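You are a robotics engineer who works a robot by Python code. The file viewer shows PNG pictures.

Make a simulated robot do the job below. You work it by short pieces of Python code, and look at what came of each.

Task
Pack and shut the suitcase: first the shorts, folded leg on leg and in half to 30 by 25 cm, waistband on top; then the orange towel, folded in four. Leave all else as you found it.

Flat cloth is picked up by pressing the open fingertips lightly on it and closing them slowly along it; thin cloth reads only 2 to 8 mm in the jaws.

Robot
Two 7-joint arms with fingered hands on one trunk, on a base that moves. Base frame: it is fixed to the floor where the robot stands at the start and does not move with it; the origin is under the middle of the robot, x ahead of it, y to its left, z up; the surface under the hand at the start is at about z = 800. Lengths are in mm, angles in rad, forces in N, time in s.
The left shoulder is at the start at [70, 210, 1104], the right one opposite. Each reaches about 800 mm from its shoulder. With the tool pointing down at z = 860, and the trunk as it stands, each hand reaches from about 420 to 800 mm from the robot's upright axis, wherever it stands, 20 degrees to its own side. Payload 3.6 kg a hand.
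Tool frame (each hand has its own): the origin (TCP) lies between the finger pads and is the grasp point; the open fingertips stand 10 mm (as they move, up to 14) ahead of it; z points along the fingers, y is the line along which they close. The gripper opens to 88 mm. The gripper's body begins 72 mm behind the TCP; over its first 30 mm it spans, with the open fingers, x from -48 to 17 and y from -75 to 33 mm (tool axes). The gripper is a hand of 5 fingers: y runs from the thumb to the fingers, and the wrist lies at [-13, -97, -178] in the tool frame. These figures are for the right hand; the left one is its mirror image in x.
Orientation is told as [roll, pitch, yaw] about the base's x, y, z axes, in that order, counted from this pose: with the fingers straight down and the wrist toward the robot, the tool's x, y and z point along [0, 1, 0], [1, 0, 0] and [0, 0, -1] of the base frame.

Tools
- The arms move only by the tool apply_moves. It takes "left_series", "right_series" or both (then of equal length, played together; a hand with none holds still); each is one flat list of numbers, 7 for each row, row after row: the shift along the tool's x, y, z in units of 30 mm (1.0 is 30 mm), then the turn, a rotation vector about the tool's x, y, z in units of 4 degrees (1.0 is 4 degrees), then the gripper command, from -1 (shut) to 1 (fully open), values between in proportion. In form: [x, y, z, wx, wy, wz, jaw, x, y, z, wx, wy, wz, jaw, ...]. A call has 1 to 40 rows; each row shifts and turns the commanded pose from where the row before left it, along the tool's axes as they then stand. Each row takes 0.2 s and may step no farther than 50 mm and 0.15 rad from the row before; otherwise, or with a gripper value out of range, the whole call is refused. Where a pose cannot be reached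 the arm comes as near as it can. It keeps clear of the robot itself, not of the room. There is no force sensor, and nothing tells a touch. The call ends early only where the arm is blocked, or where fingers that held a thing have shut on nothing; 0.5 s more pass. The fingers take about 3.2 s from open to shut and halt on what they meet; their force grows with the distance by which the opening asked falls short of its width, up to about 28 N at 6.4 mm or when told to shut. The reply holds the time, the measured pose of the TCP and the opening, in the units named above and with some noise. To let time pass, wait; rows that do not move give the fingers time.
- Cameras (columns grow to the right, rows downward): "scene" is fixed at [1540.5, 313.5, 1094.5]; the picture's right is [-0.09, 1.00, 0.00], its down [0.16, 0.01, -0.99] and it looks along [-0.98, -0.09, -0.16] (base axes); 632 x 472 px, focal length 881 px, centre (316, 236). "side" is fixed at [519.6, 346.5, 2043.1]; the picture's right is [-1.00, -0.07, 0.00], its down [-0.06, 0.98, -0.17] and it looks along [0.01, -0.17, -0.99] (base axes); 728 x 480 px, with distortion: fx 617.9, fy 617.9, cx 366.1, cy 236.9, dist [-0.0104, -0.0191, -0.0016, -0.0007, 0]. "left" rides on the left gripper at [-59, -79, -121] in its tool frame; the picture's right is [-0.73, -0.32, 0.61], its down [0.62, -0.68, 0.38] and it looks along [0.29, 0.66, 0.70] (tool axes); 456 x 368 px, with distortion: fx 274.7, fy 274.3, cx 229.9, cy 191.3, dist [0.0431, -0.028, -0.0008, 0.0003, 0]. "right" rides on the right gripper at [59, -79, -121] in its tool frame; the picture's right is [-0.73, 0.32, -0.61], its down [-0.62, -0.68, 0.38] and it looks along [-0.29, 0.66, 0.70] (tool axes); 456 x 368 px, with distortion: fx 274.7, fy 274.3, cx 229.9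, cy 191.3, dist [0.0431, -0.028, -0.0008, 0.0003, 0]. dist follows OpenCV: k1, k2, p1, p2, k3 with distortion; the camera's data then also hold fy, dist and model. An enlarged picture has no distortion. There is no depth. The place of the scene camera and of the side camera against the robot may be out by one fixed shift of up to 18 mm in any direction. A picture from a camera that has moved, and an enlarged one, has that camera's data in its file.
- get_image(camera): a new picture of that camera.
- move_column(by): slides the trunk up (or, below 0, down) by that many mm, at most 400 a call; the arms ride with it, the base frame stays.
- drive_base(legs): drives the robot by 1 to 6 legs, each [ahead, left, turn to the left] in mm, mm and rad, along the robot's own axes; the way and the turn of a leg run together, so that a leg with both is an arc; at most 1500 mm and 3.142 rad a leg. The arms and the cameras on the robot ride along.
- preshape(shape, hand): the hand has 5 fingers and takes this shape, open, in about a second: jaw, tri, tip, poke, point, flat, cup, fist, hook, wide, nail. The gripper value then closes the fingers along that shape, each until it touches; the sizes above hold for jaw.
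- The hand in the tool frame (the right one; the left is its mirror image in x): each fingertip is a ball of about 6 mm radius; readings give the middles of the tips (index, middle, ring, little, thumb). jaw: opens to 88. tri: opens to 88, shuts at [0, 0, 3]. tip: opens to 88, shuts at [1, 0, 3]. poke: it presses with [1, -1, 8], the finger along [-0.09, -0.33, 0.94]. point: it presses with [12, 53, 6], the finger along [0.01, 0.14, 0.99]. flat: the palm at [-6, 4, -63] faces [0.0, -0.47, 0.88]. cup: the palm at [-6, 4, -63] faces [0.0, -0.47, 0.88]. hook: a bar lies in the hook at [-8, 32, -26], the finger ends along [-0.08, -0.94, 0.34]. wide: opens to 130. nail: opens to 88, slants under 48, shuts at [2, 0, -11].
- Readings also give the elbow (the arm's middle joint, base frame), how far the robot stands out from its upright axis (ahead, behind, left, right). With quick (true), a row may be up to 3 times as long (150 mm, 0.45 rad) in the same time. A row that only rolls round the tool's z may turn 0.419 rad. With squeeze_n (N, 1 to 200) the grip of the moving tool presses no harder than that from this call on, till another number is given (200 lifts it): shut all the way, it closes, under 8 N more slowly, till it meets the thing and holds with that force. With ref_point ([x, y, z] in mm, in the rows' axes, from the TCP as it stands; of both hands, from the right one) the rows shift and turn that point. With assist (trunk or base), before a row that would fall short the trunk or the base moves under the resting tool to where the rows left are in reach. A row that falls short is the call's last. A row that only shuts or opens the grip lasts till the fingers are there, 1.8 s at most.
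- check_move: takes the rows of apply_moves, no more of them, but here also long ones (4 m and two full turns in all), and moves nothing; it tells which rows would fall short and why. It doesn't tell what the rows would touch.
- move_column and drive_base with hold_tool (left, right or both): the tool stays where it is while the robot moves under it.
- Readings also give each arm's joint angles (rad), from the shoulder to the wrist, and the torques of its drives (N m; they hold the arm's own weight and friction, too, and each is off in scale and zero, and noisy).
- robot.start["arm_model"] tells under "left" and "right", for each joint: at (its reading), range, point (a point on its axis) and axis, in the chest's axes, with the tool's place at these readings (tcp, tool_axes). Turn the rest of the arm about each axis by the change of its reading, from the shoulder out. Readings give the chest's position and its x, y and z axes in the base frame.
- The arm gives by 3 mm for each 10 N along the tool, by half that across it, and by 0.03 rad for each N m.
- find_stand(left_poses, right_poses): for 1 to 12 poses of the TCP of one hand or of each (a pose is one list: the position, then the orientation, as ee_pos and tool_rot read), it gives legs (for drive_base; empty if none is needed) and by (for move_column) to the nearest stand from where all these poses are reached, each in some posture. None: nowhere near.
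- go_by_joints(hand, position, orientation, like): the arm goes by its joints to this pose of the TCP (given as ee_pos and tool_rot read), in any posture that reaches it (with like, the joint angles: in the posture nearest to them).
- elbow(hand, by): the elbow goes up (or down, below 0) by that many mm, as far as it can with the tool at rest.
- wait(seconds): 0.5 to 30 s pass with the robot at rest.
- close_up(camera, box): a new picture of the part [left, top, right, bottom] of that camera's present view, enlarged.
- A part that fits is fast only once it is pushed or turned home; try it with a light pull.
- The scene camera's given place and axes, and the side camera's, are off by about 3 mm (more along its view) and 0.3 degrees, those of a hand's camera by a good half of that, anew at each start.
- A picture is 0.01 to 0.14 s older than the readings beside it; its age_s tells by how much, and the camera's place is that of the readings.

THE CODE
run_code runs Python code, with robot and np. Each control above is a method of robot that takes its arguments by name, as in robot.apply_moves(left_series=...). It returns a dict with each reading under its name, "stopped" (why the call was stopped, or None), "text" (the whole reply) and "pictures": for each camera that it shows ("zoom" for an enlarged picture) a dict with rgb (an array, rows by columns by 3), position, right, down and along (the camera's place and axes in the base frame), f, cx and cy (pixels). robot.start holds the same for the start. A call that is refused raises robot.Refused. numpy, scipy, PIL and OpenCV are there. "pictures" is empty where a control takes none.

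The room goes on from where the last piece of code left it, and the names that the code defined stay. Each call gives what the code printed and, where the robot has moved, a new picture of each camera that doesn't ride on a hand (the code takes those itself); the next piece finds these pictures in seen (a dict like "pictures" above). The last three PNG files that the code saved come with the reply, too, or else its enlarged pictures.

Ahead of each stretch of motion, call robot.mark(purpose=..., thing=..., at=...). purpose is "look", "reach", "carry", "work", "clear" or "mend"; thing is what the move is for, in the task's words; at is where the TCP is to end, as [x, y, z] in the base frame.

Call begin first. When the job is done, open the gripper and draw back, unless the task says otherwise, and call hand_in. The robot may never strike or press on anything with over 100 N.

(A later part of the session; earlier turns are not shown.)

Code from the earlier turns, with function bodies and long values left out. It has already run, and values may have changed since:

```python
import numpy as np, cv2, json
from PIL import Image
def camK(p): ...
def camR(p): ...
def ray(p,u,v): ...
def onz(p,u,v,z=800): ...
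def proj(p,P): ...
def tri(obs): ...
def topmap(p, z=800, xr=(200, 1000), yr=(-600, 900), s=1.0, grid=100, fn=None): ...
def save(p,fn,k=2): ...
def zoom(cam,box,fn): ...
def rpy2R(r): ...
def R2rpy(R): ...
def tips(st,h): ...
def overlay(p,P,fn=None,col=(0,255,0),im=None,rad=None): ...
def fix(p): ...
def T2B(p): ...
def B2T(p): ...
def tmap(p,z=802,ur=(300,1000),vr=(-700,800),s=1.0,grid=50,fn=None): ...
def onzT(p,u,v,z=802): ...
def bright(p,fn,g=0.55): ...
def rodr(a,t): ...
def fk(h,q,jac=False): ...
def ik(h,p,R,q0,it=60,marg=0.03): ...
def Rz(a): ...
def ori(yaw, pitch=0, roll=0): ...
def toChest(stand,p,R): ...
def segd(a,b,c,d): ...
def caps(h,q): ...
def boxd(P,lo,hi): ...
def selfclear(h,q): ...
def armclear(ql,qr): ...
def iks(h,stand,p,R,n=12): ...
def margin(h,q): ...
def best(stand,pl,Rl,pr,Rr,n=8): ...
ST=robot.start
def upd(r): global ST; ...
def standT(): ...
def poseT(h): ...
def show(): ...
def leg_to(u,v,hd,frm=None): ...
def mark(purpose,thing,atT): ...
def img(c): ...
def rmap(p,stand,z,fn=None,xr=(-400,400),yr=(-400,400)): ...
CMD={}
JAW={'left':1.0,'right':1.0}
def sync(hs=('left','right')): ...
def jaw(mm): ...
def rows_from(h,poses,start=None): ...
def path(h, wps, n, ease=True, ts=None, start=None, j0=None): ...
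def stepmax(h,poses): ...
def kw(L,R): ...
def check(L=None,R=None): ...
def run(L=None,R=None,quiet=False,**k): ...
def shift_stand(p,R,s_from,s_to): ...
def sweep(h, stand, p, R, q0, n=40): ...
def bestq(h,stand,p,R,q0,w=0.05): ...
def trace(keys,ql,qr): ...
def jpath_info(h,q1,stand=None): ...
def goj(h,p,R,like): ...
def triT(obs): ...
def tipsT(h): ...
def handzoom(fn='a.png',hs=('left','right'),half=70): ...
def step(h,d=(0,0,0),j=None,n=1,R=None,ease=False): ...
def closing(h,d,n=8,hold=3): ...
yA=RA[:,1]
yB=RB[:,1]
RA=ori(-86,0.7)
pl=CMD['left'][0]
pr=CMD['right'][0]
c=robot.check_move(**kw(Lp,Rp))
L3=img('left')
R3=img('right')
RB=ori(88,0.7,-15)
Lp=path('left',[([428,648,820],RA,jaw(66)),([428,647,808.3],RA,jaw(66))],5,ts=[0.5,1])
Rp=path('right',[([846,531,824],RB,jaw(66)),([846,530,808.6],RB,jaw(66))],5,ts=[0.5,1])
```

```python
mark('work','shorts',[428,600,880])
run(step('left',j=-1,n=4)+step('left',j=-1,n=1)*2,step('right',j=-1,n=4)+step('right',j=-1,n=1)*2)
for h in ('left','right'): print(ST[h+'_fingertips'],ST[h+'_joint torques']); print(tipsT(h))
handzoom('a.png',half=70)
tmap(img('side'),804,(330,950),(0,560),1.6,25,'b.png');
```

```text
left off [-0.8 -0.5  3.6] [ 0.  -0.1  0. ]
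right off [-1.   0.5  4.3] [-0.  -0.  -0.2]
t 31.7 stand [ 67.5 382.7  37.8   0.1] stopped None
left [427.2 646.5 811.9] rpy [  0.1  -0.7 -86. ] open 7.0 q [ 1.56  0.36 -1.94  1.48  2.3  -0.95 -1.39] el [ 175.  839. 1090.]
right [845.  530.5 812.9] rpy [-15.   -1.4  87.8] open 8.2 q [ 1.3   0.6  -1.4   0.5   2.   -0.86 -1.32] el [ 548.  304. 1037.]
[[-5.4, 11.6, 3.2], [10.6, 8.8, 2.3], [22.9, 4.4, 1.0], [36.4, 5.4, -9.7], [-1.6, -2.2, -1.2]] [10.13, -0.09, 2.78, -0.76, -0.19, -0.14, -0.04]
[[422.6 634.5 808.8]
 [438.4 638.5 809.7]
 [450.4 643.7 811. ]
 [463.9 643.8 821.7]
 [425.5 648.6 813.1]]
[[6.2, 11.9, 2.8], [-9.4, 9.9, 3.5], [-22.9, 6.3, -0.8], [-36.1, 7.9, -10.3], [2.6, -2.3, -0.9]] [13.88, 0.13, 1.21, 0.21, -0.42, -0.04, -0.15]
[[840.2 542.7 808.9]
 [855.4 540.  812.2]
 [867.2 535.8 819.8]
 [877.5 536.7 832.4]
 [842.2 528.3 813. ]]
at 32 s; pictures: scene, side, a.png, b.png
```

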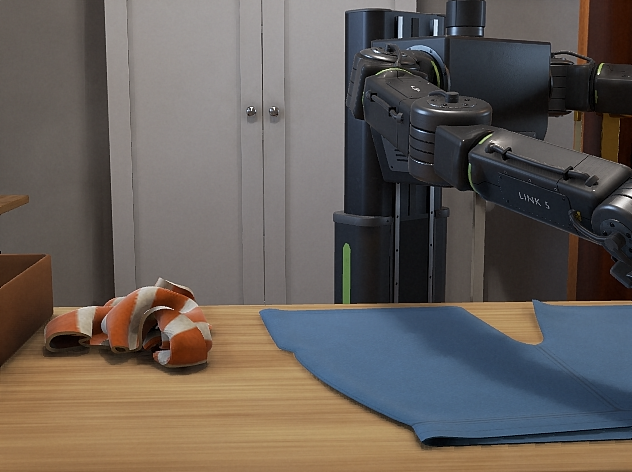

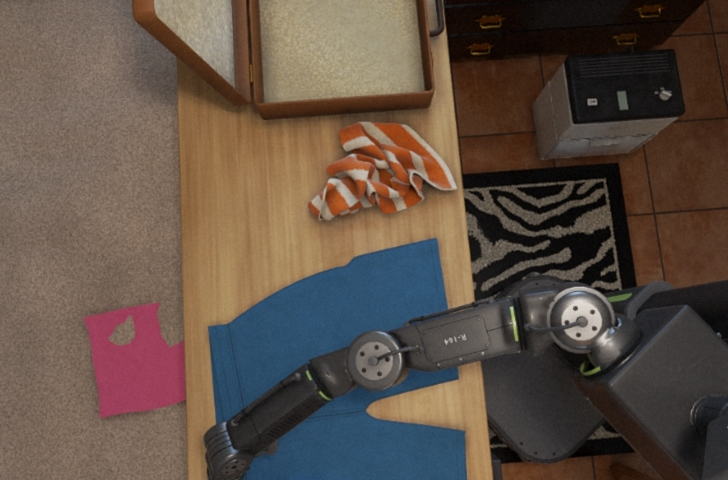

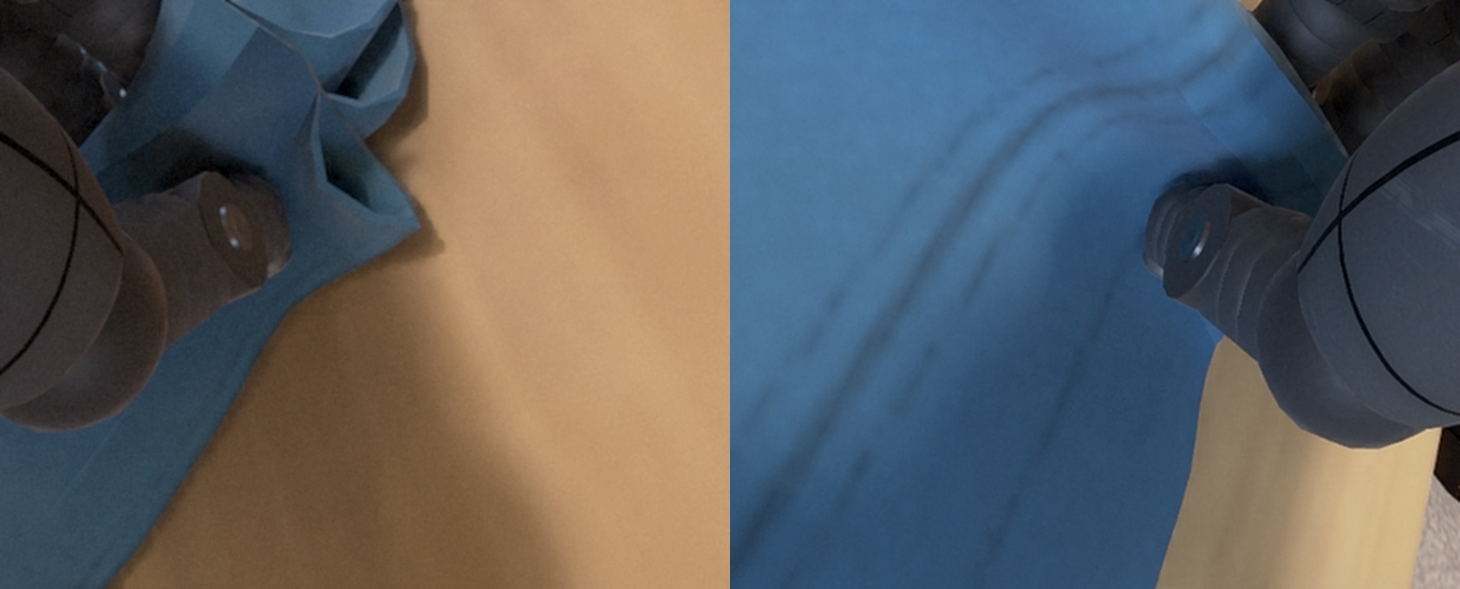

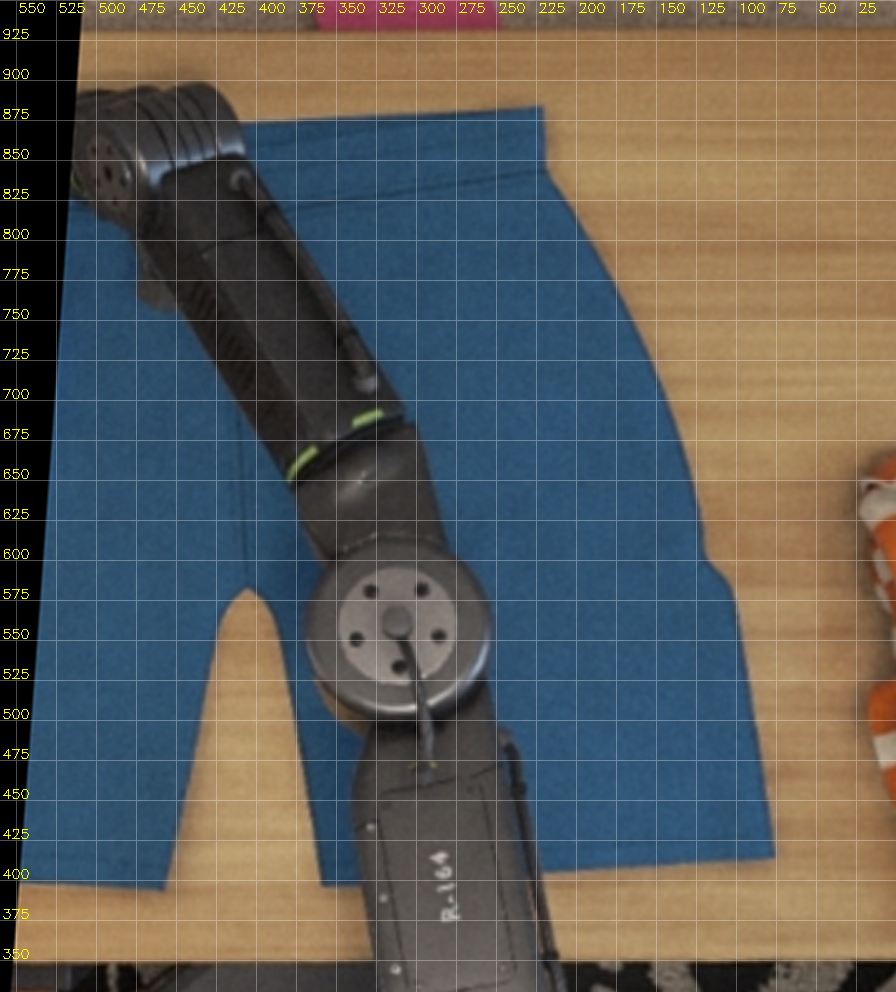

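```python
mark('work','shorts',[436,188,828])
Lp=path('left',[([430,634,850],ori(-86,3),-1),([433,580,918],ori(-86,5),-1),([436,488,985],ori(-86,0),-1)],14)
Rp=path('right',[([845,525,828],ori(88,0,-15),-1),([844,514,848],ori(88,-3,-15),-1),([842,500,866],ori(88,0,-15),-1)],14,ts=[0.2,0.55,1])
c=robot.check_move(**kw(Lp,Rp)); print(c['text'][:200])
if 'fall short' not in c['text']:
    run(Lp,Rp)
L4=img('left'); R4=img('right'); Image.fromarray(np.hstack([L4['rgb'],R4['rgb']])).resize((1460,589),Image.LANCZOS).save('a.png')
```

```text
every row is in reach
left fingertips at the last pose, as now bent (base frame): [[362.0, 532.0, 982.0], [376.0, 537.0, 982.0], [388.0, 543.0, 984.0], [401.0, 545.0, 995.0], [363.0, 545.0, 986.0]]
ri
left off [-0.4 -0.  -0.6] [-0.   0.1 -0.1]
right off [-0.4  0.5  0.2] [-0.2  0.1  0.2]
t 35.1 stand [ 67.5 382.7  37.8   0.5] stopped None
left [435.6 488.  984.4] rpy [ -0.1   0.  -86.1] open 1.8 q [ 1.89  0.11 -1.75  1.65  2.37 -0.94 -0.88] el [ 221.  777. 1196.]
right [841.6 500.5 866.2] rpy [-14.9   0.2  88.2] open 6.8 q [ 1.41  0.79 -1.5   0.8   1.94 -0.9  -1.13] el [ 556.  247. 1070.]
at 35 s; pictures: scene, side, a.png
```

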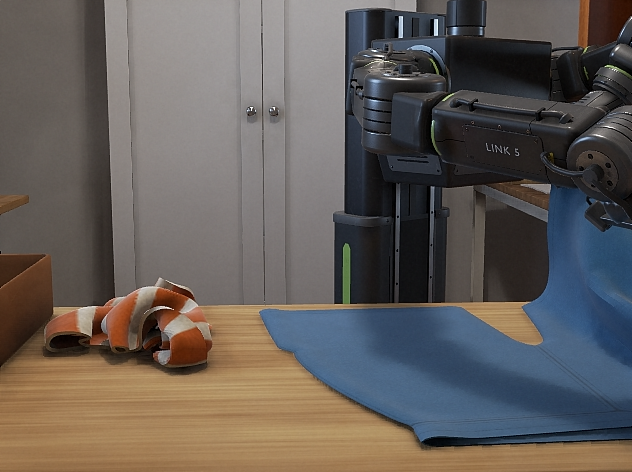

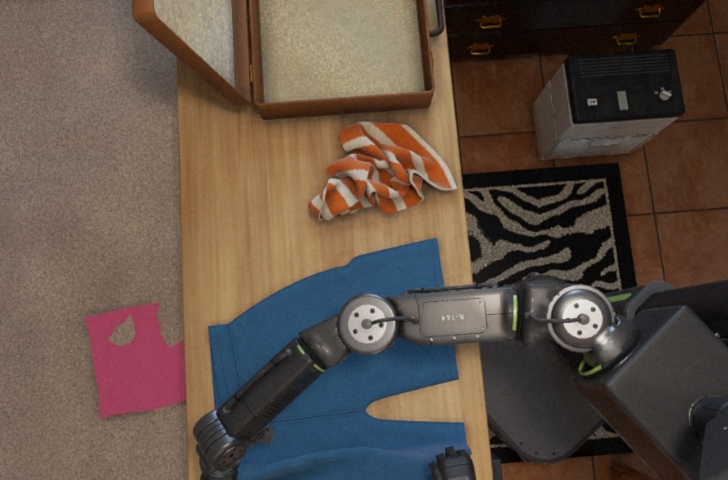

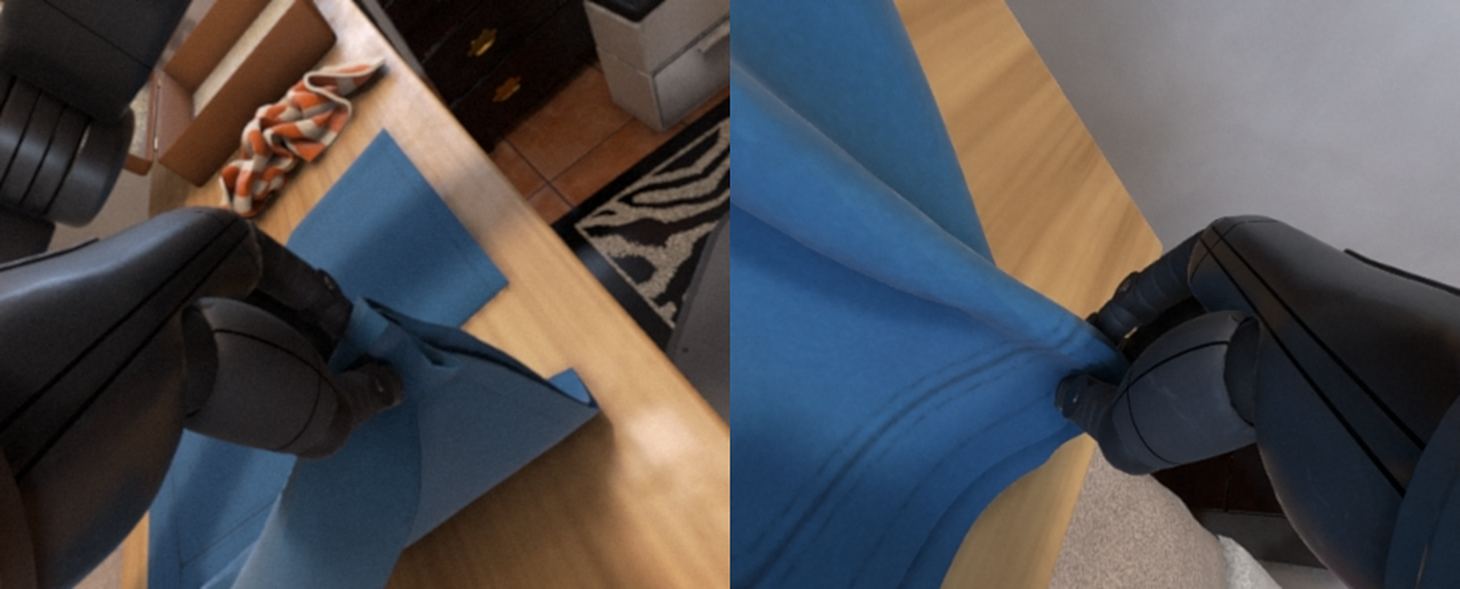

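```python
s=standT()
def drive(u,v,hd,**k):
    s0=standT(); r=upd(robot.drive_base(legs=[leg_to(u,v,hd)],**k)); sync(); show(); return r
drive(s[0],s[1]-170,s[2])
def hands(fn='a.png'):
    global HL,HR
    HL=img('left'); HR=img('right'); Image.fromarray(np.hstack([HL['rgb'],HR['rgb']])).resize((1460,589),Image.LANCZOS).save(fn)
hands()
zoom('scene',[330,150,632,472],'b.png');
```

```text
t 37.6 stand [ 70.9 211.7  37.8   0.5] stopped None
left [439.5 316.  984.2] rpy [ -0.2  -0.1 -86.2] open 1.8 q [ 1.89  0.11 -1.75  1.65  2.37 -0.94 -0.88] el [ 225.  605. 1195.]
right [845.4 327.5 865.9] rpy [-14.9   0.3  88.1] open 6.8 q [ 1.41  0.79 -1.5   0.8   1.94 -0.9  -1.13] el [ 560.   75. 1070.]
at 38 s; pictures: scene, side, a.png, b.png
```

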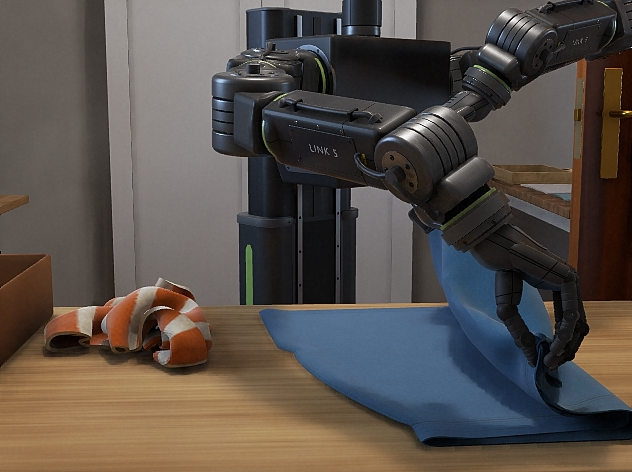

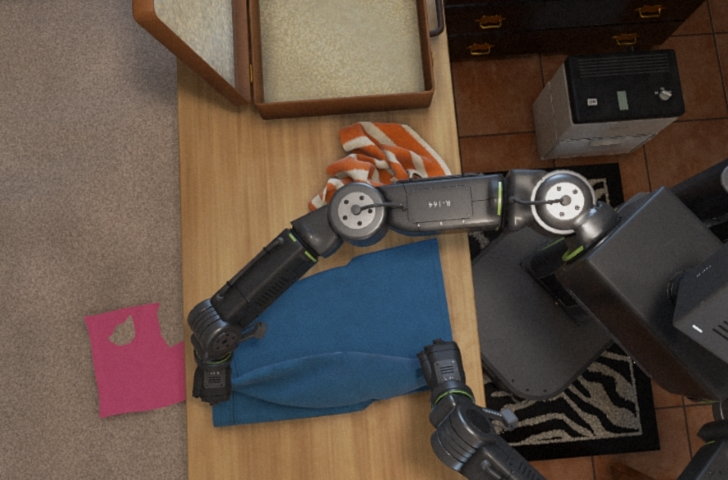

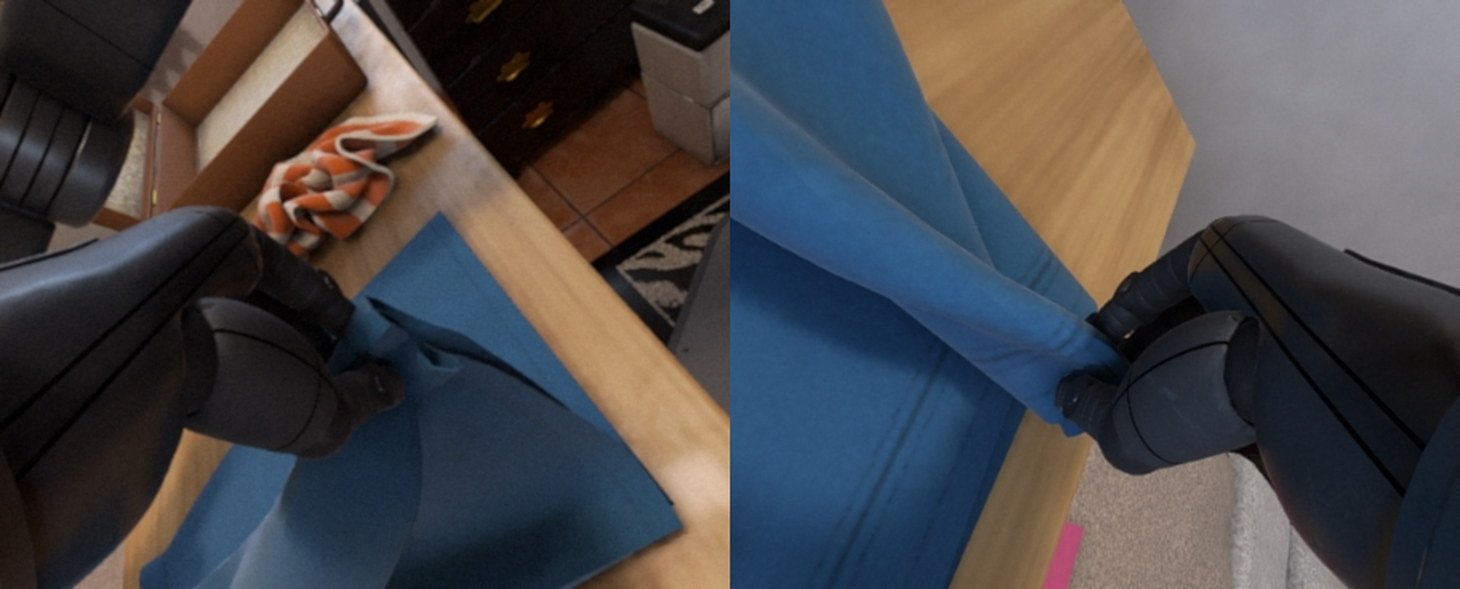

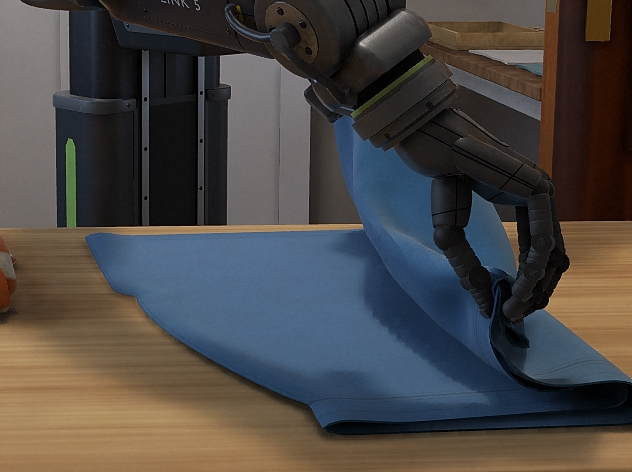

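```python
for h in ('left','right'): JAW[h]=-1
Lp=path('left',[([438,250,925],ori(-86,-4),-1),([436,205,865],ori(-86,-8),-1),([435,186,832],ori(-86,-10),-1)],12)
Rp=path('right',[([846,324,858],ori(88,10,-15),-1),([847,312,836],ori(88,25,-15),-1)],12,ts=[0.5,1])
c=robot.check_move(**kw(Lp,Rp)); print(c['text'][:400])
if 'fall short' not in c['text']:
    run(Lp,Rp)
    hands()
    zoom('scene',[330,190,632,472],'b.png'); tmap(img('side'),808,(330,950),(0,560),1.6,25,'c.png');
```

```text
every row is in reach
left fingertips at the last pose, as now bent (base frame): [[403.0, 232.0, 826.0], [415.0, 240.0, 828.0], [428.0, 247.0, 831.0], [441.0, 245.0, 841.0], [402.0, 244.0, 832.0]]
right fingertips at the last pose, as now bent (base frame): [[791.0, 438.0, 836.0], [805.0, 436.0, 840.0], [818.0, 430.0, 843.0], [828.0, 426.0, 856.0], [794.0, 424.0, 836.0]]
left off [-0.1 -0.3  0.5] [-0.2 -0.2 -0.1]
right off [-0.1 -0.4  0. ] [ 0.1 -0.   0.2]
t 40.6 stand [ 70.9 211.7  37.8   0.4] stopped None
left [434.9 185.7 832.5] rpy [  0.2   9.8 -86.1] open 1.8 q [ 1.43 -0.3  -1.73  1.48  1.64 -1.   -0.44] el [ 290.  500. 1060.]
right [846.9 311.6 836. ] rpy [-15.  -25.1  88.2] open 5.2 q [ 1.07  0.88 -1.12  0.78  2.42 -0.79 -1.64] el [ 543.   35. 1011.]
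at 41 s; pictures: scene, side, a.png, b.png, c.png
```

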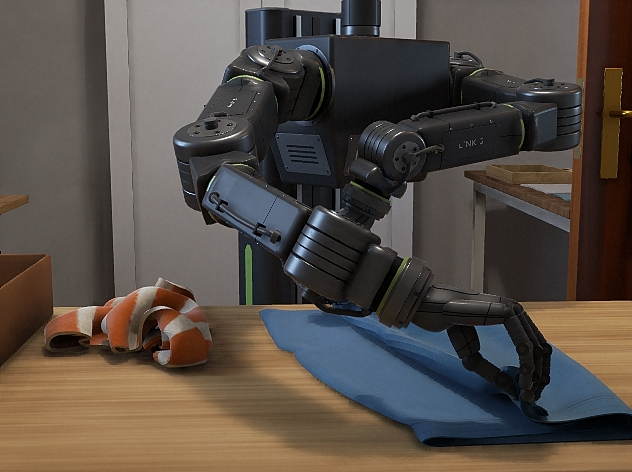

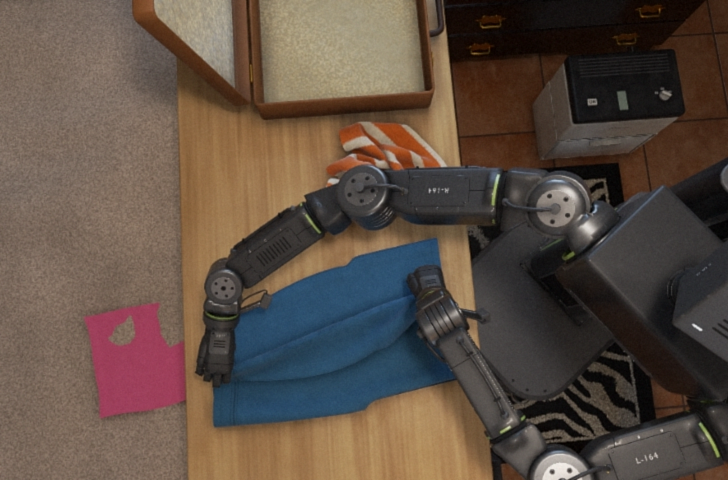

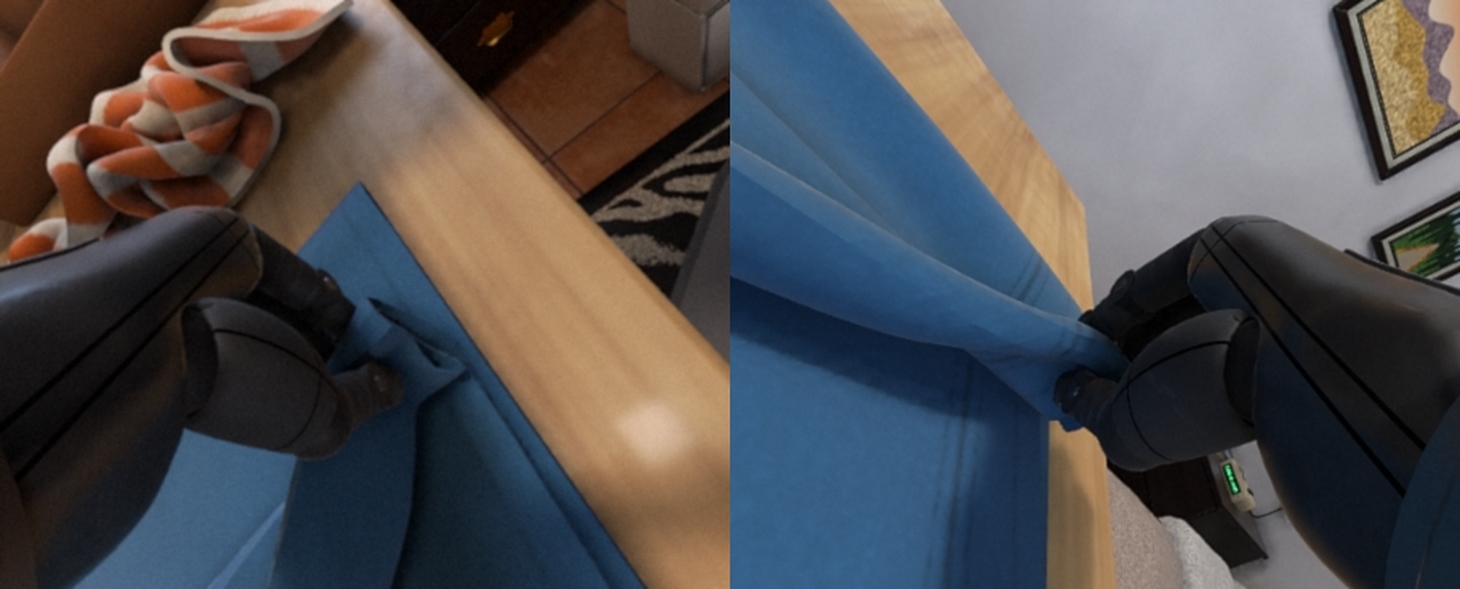

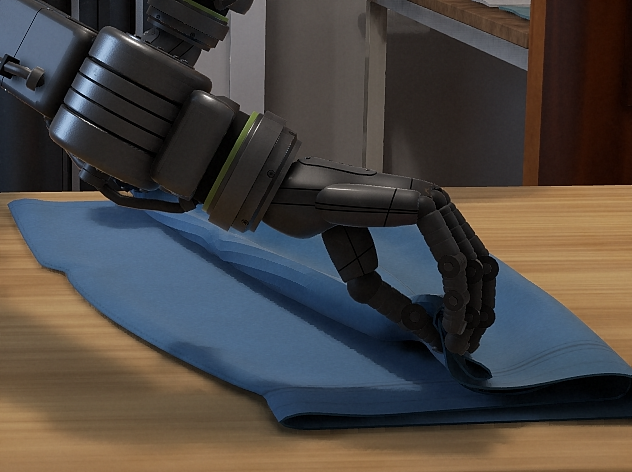

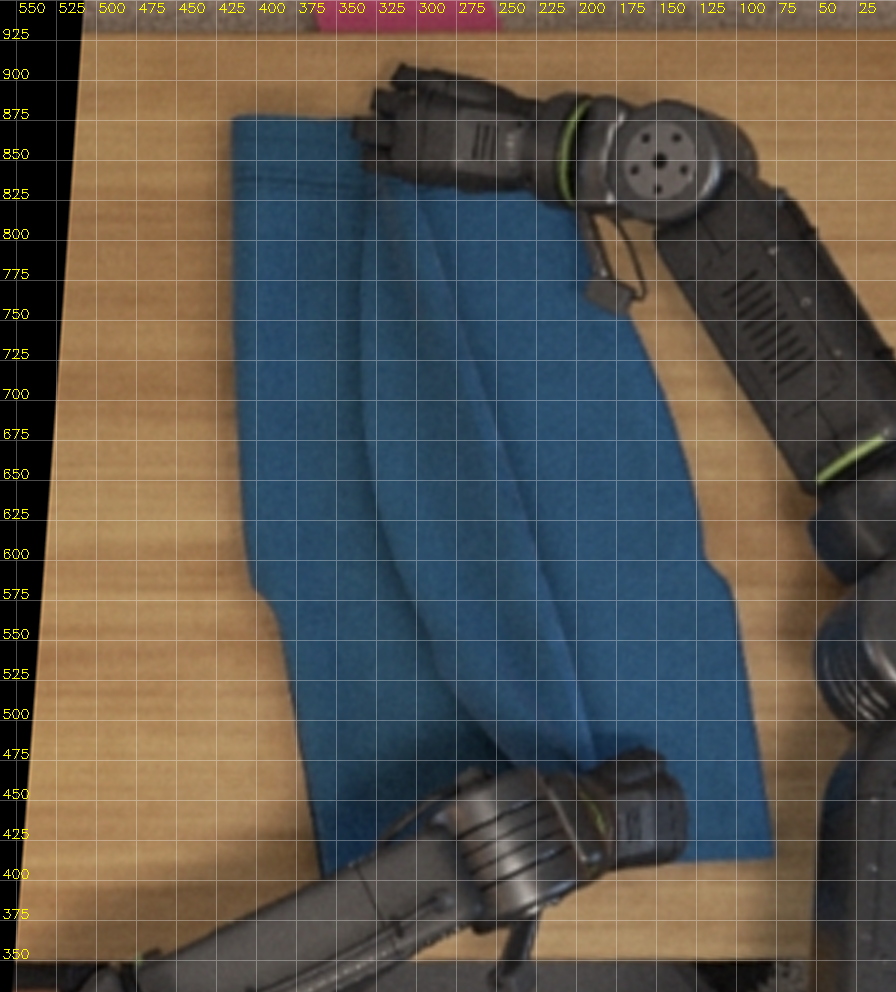

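```python
mark('clear','shorts',[435,166,850])
Lp=path('left',[([435,164,842],ori(-86,-6),jaw(60))],12,ease=False)
Rp=path('right',[([847,286,852],ori(88,15,-15),jaw(60))],12,ease=False)
c=robot.check_move(**kw(Lp,Rp)); print(c['text'][:400])
if 'fall short' not in c['text']:
    run(Lp,Rp)
    hands()
    zoom('scene',[300,190,632,472],'b.png'); tmap(img('side'),808,(330,950),(0,560),1.6,25,'c.png');
```

```text
every row is in reach
left fingertips at the last pose, as now bent (base frame): [[406.0, 210.0, 837.0], [419.0, 218.0, 838.0], [431.0, 225.0, 841.0], [444.0, 224.0, 852.0], [405.0, 222.0, 842.0]]
right fingertips at the last pose, as now bent (base frame): [[793.0, 413.0, 850.0], [808.0, 412.0, 853.0], [822.0, 404.0, 859.0], [832.0, 403.0, 871.0], [797.0, 399.0, 852.0]]
left off [-0.2 -0.7 -0.3] [ 0.1  0.  -0.2]
right off [-0.1 -0.7 -0.1] [0.4 0.1 0.2]
t 43.6 stand [ 70.9 211.7  37.8   0.6] stopped None
left [434.8 163.3 841.7] rpy [ -0.    6.1 -86.2] open 60.2 q [ 1.31 -0.31 -1.62  1.46  1.54 -1.08 -0.44] el [ 286.  491. 1030.]
right [846.9 285.3 851.9] rpy [-14.9 -15.4  88.1] open 60.5 q [ 1.18  0.96 -1.25  0.88  2.23 -0.81 -1.43] el [ 547.   18. 1038.]
at 44 s; pictures: scene, side, a.png, b.png, c.png
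```

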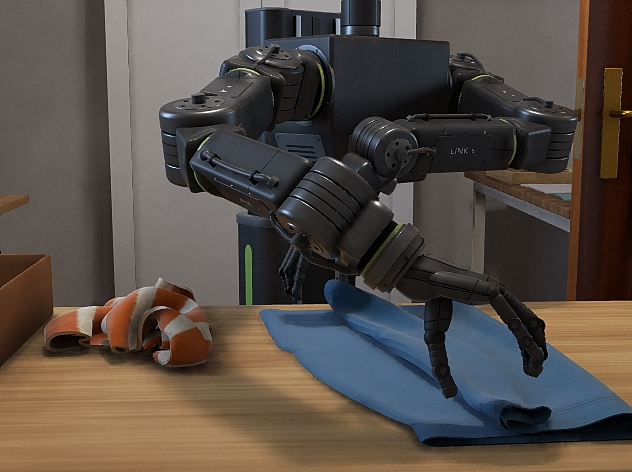

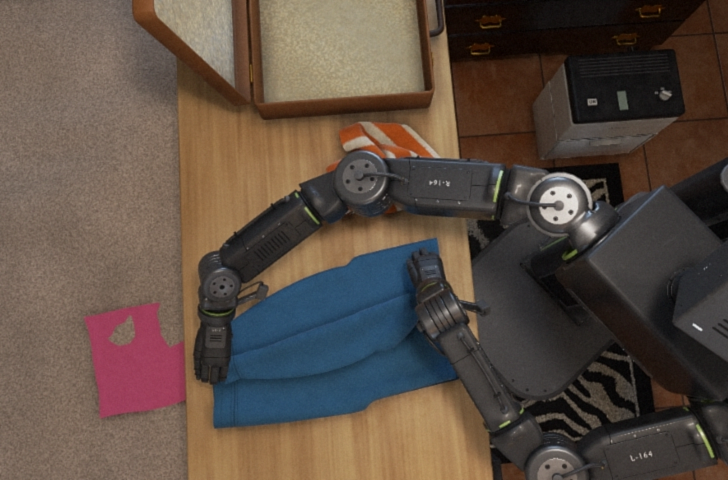

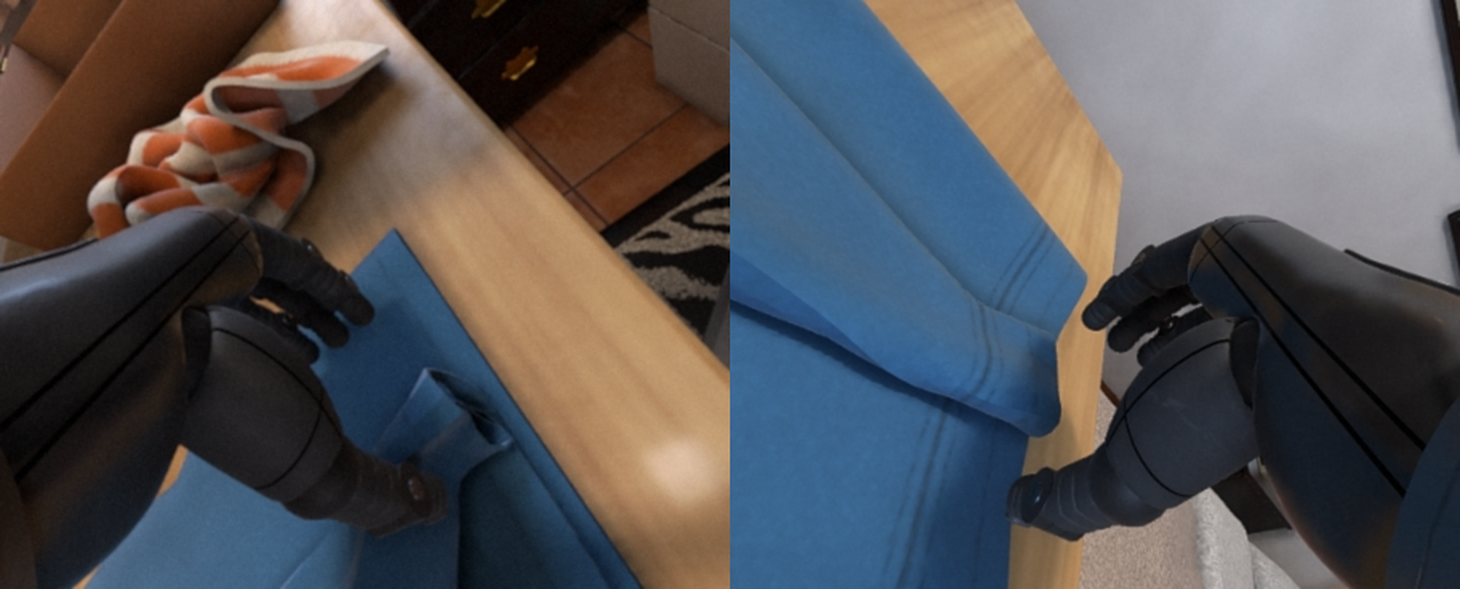

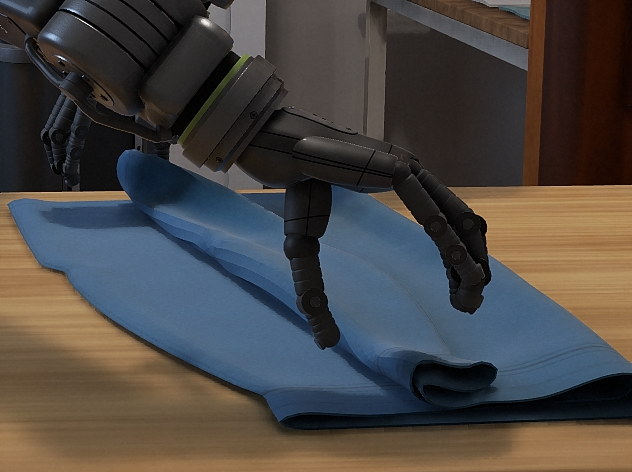

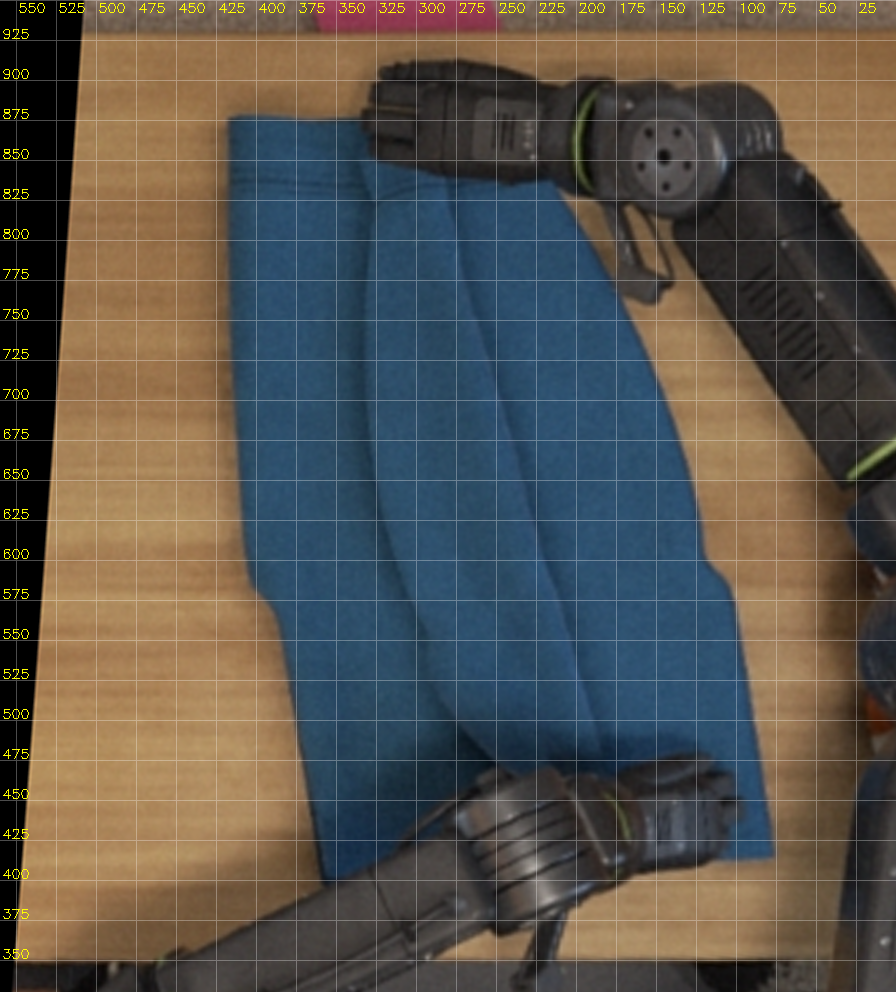

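```python
mark('mend','shorts',[625,295,836])
Rk=ori(88,-20,0); tipM=np.array([-9,50,3.])
def at_tip(P,R,t=tipM): return np.array(P,float)-R@t
Lp=path('left',[([440,200,910],ori(-84,0),jaw(70)),([470,420,970],ori(-45,0),jaw(80)),([560,660,960],ori(10,0),1)],22)
Rp=path('right',[([830,288,885],ori(88,5,-12),jaw(75)),(at_tip([660,343,862],Rk),Rk,1),(at_tip([638,343,818],Rk),Rk,1)],22,ts=[0.25,0.78,1])
c=check(Lp,Rp)
sw=path('right',[(at_tip([638,140,816],Rk),Rk,1)],10,start=Rp[-1][:2],j0=1)
print(robot.check_move(right_series=rows_from('right',Rp+sw))['text'][:300])
```

```text
left 22 max step [37.061  0.114]
right 22 max step [25.942  0.053]
every row is in reach
left fingertips at the last pose, as now bent (base frame): [[500.0, 737.0, 958.0], [496.0, 750.0, 958.0], [491.0, 764.0, 960.0], [489.0, 776.0, 972.0], [429.0, 719.0, 958.0]]
right fingertips at the last pose, as now bent (base frame): [[572.0, 413.0, 822.0], [586.0, 414.0, 822.0], [600.0, 417.0, 825.0], [613.0, 423.0, 835.0], [584.0, 346.0, 847.0]]
every row is in reach
right fingertips at the last pose, as now bent (base frame): [[600.0, 212.0, 820.0], [614.0, 213.0, 820.0], [628.0, 216.0, 823.0], [641.0, 222.0, 833.0], [612.0, 145.0, 844.0]]
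at 44 s; pictures: scene, side
```

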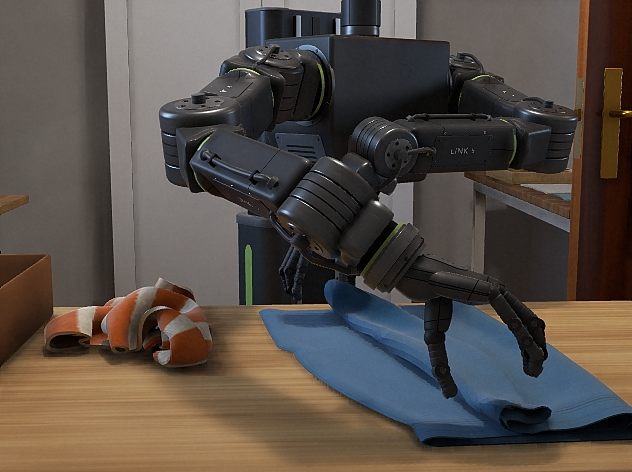

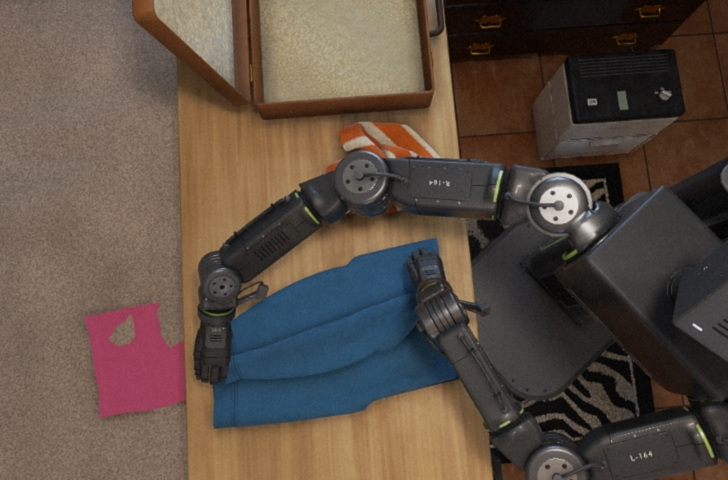

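```python
Lp=path('left',[([440,200,910],ori(-84,0),jaw(70)),([450,400,960],ori(-45,0),jaw(80)),([470,610,950],ori(15,0),1)],22)
c=robot.check_move(**kw(Lp,Rp)); print(c['text'][:60])
if 'fall short' not in c['text']:
    run(Lp,Rp); print(tipsT('right'))
    zoom('scene',[300,190,632,472],'b.png'); hands()
```

```text
every row is in reach
left fingertips at the last pose, as n
left off [ 0.1 -0.6  0.8] [ 0.3 -0.   0. ]
right off [-0.1 -0.2 -0.6] [ 0.3  0.1 -0.3]
t 49.2 stand [ 70.9 211.7  37.8   0.6] stopped None
left [470.1 609.4 950.8] rpy [ 0.3 -0.1 15. ] open 85.5 q [ 1.61  0.65 -1.56  1.82  1.13 -1.15  0.87] el [ 102.  710. 1115.]
right [627.3 297.2 837.3] rpy [ 0.1 19.7 87.8] open 87.8 q [ 1.48  1.08 -1.67  1.76  1.55 -1.1  -0.2 ] el [ 545.   -9. 1086.]
[[623.9 342.6 818.6]
 [637.7 341.9 817.3]
 [653.7 343.  819.2]
 [665.4 346.1 835.5]
 [625.3 249.8 853.3]]
at 49 s; pictures: scene, side, b.png, a.png
```

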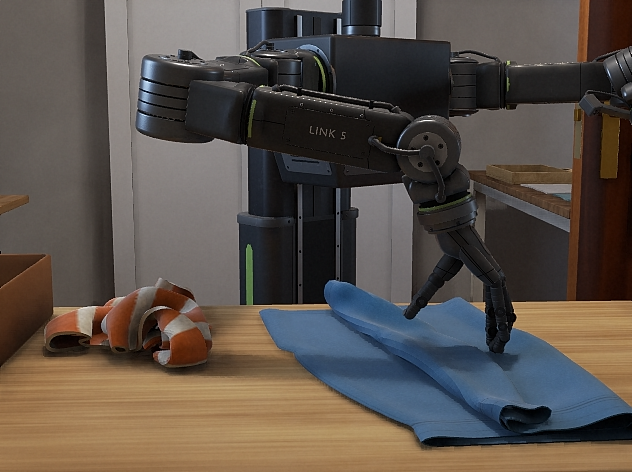

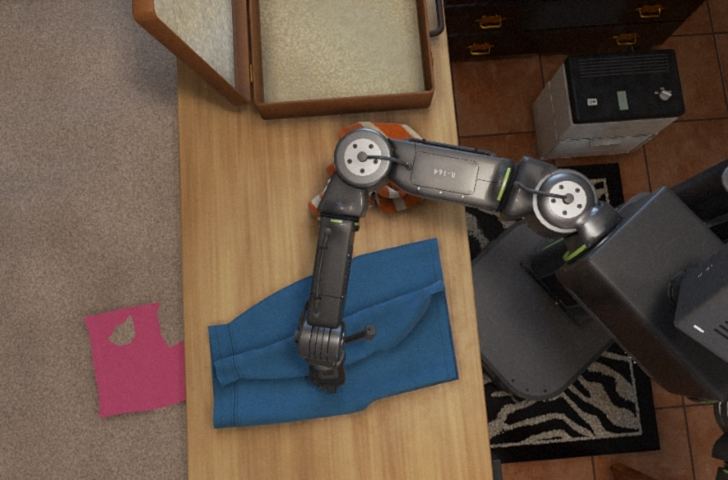

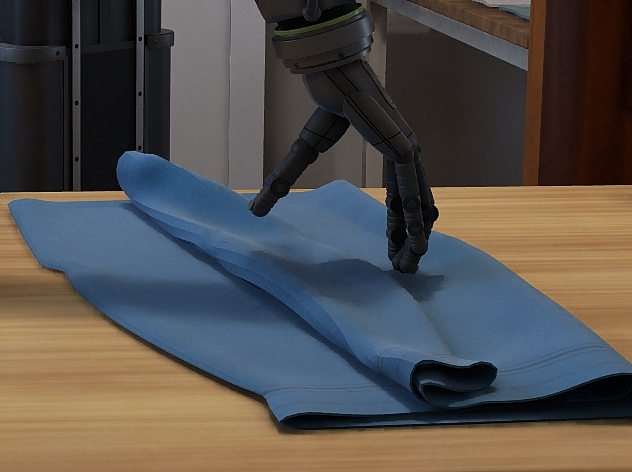

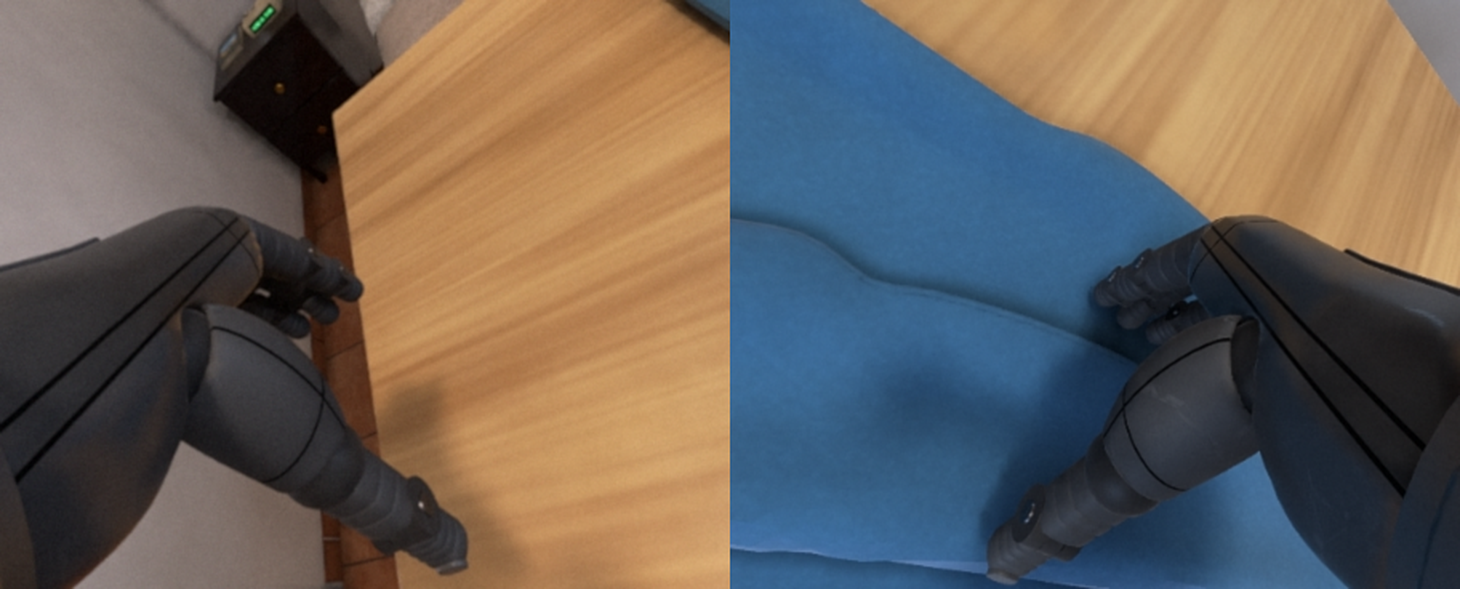

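```python
mark('mend','shorts',[628,95,836])
Rp=path('right',[(at_tip([638,330,815],Rk),Rk,1),(at_tip([640,255,814.5],Rk),Rk,1)],8,ease=False)
run(None,Rp); print(tipsT('right'))
zoom('scene',[270,190,632,472],'b.png'); hands()
tmap(img('side'),808,(330,950),(0,560),1.6,25,'c.png');
```

```text
right off [-0.4 -0.3 -0.5] [ 0.4 -0.  -0.1]
t 51.2 stand [ 70.9 211.7  37.8   0.7] stopped None
left [470.2 609.1 950.9] rpy [ 0.3 -0.1 15. ] open 85.5 q [ 1.61  0.65 -1.56  1.82  1.13 -1.15  0.87] el [ 102.  710. 1115.]
right [629.  209.1 833.9] rpy [ 0.  19.6 87.9] open 87.8 q [ 1.44  1.33 -1.66  1.87  1.58 -1.09 -0.36] el [ 511.  -81. 1089.]
[[625.5 254.6 815.2]
 [639.7 254.5 813.4]
 [655.3 255.  816. ]
 [666.9 258.2 832.3]
 [627.1 161.7 849.9]]
at 51 s; pictures: scene, side, b.png, a.png, c.png
```

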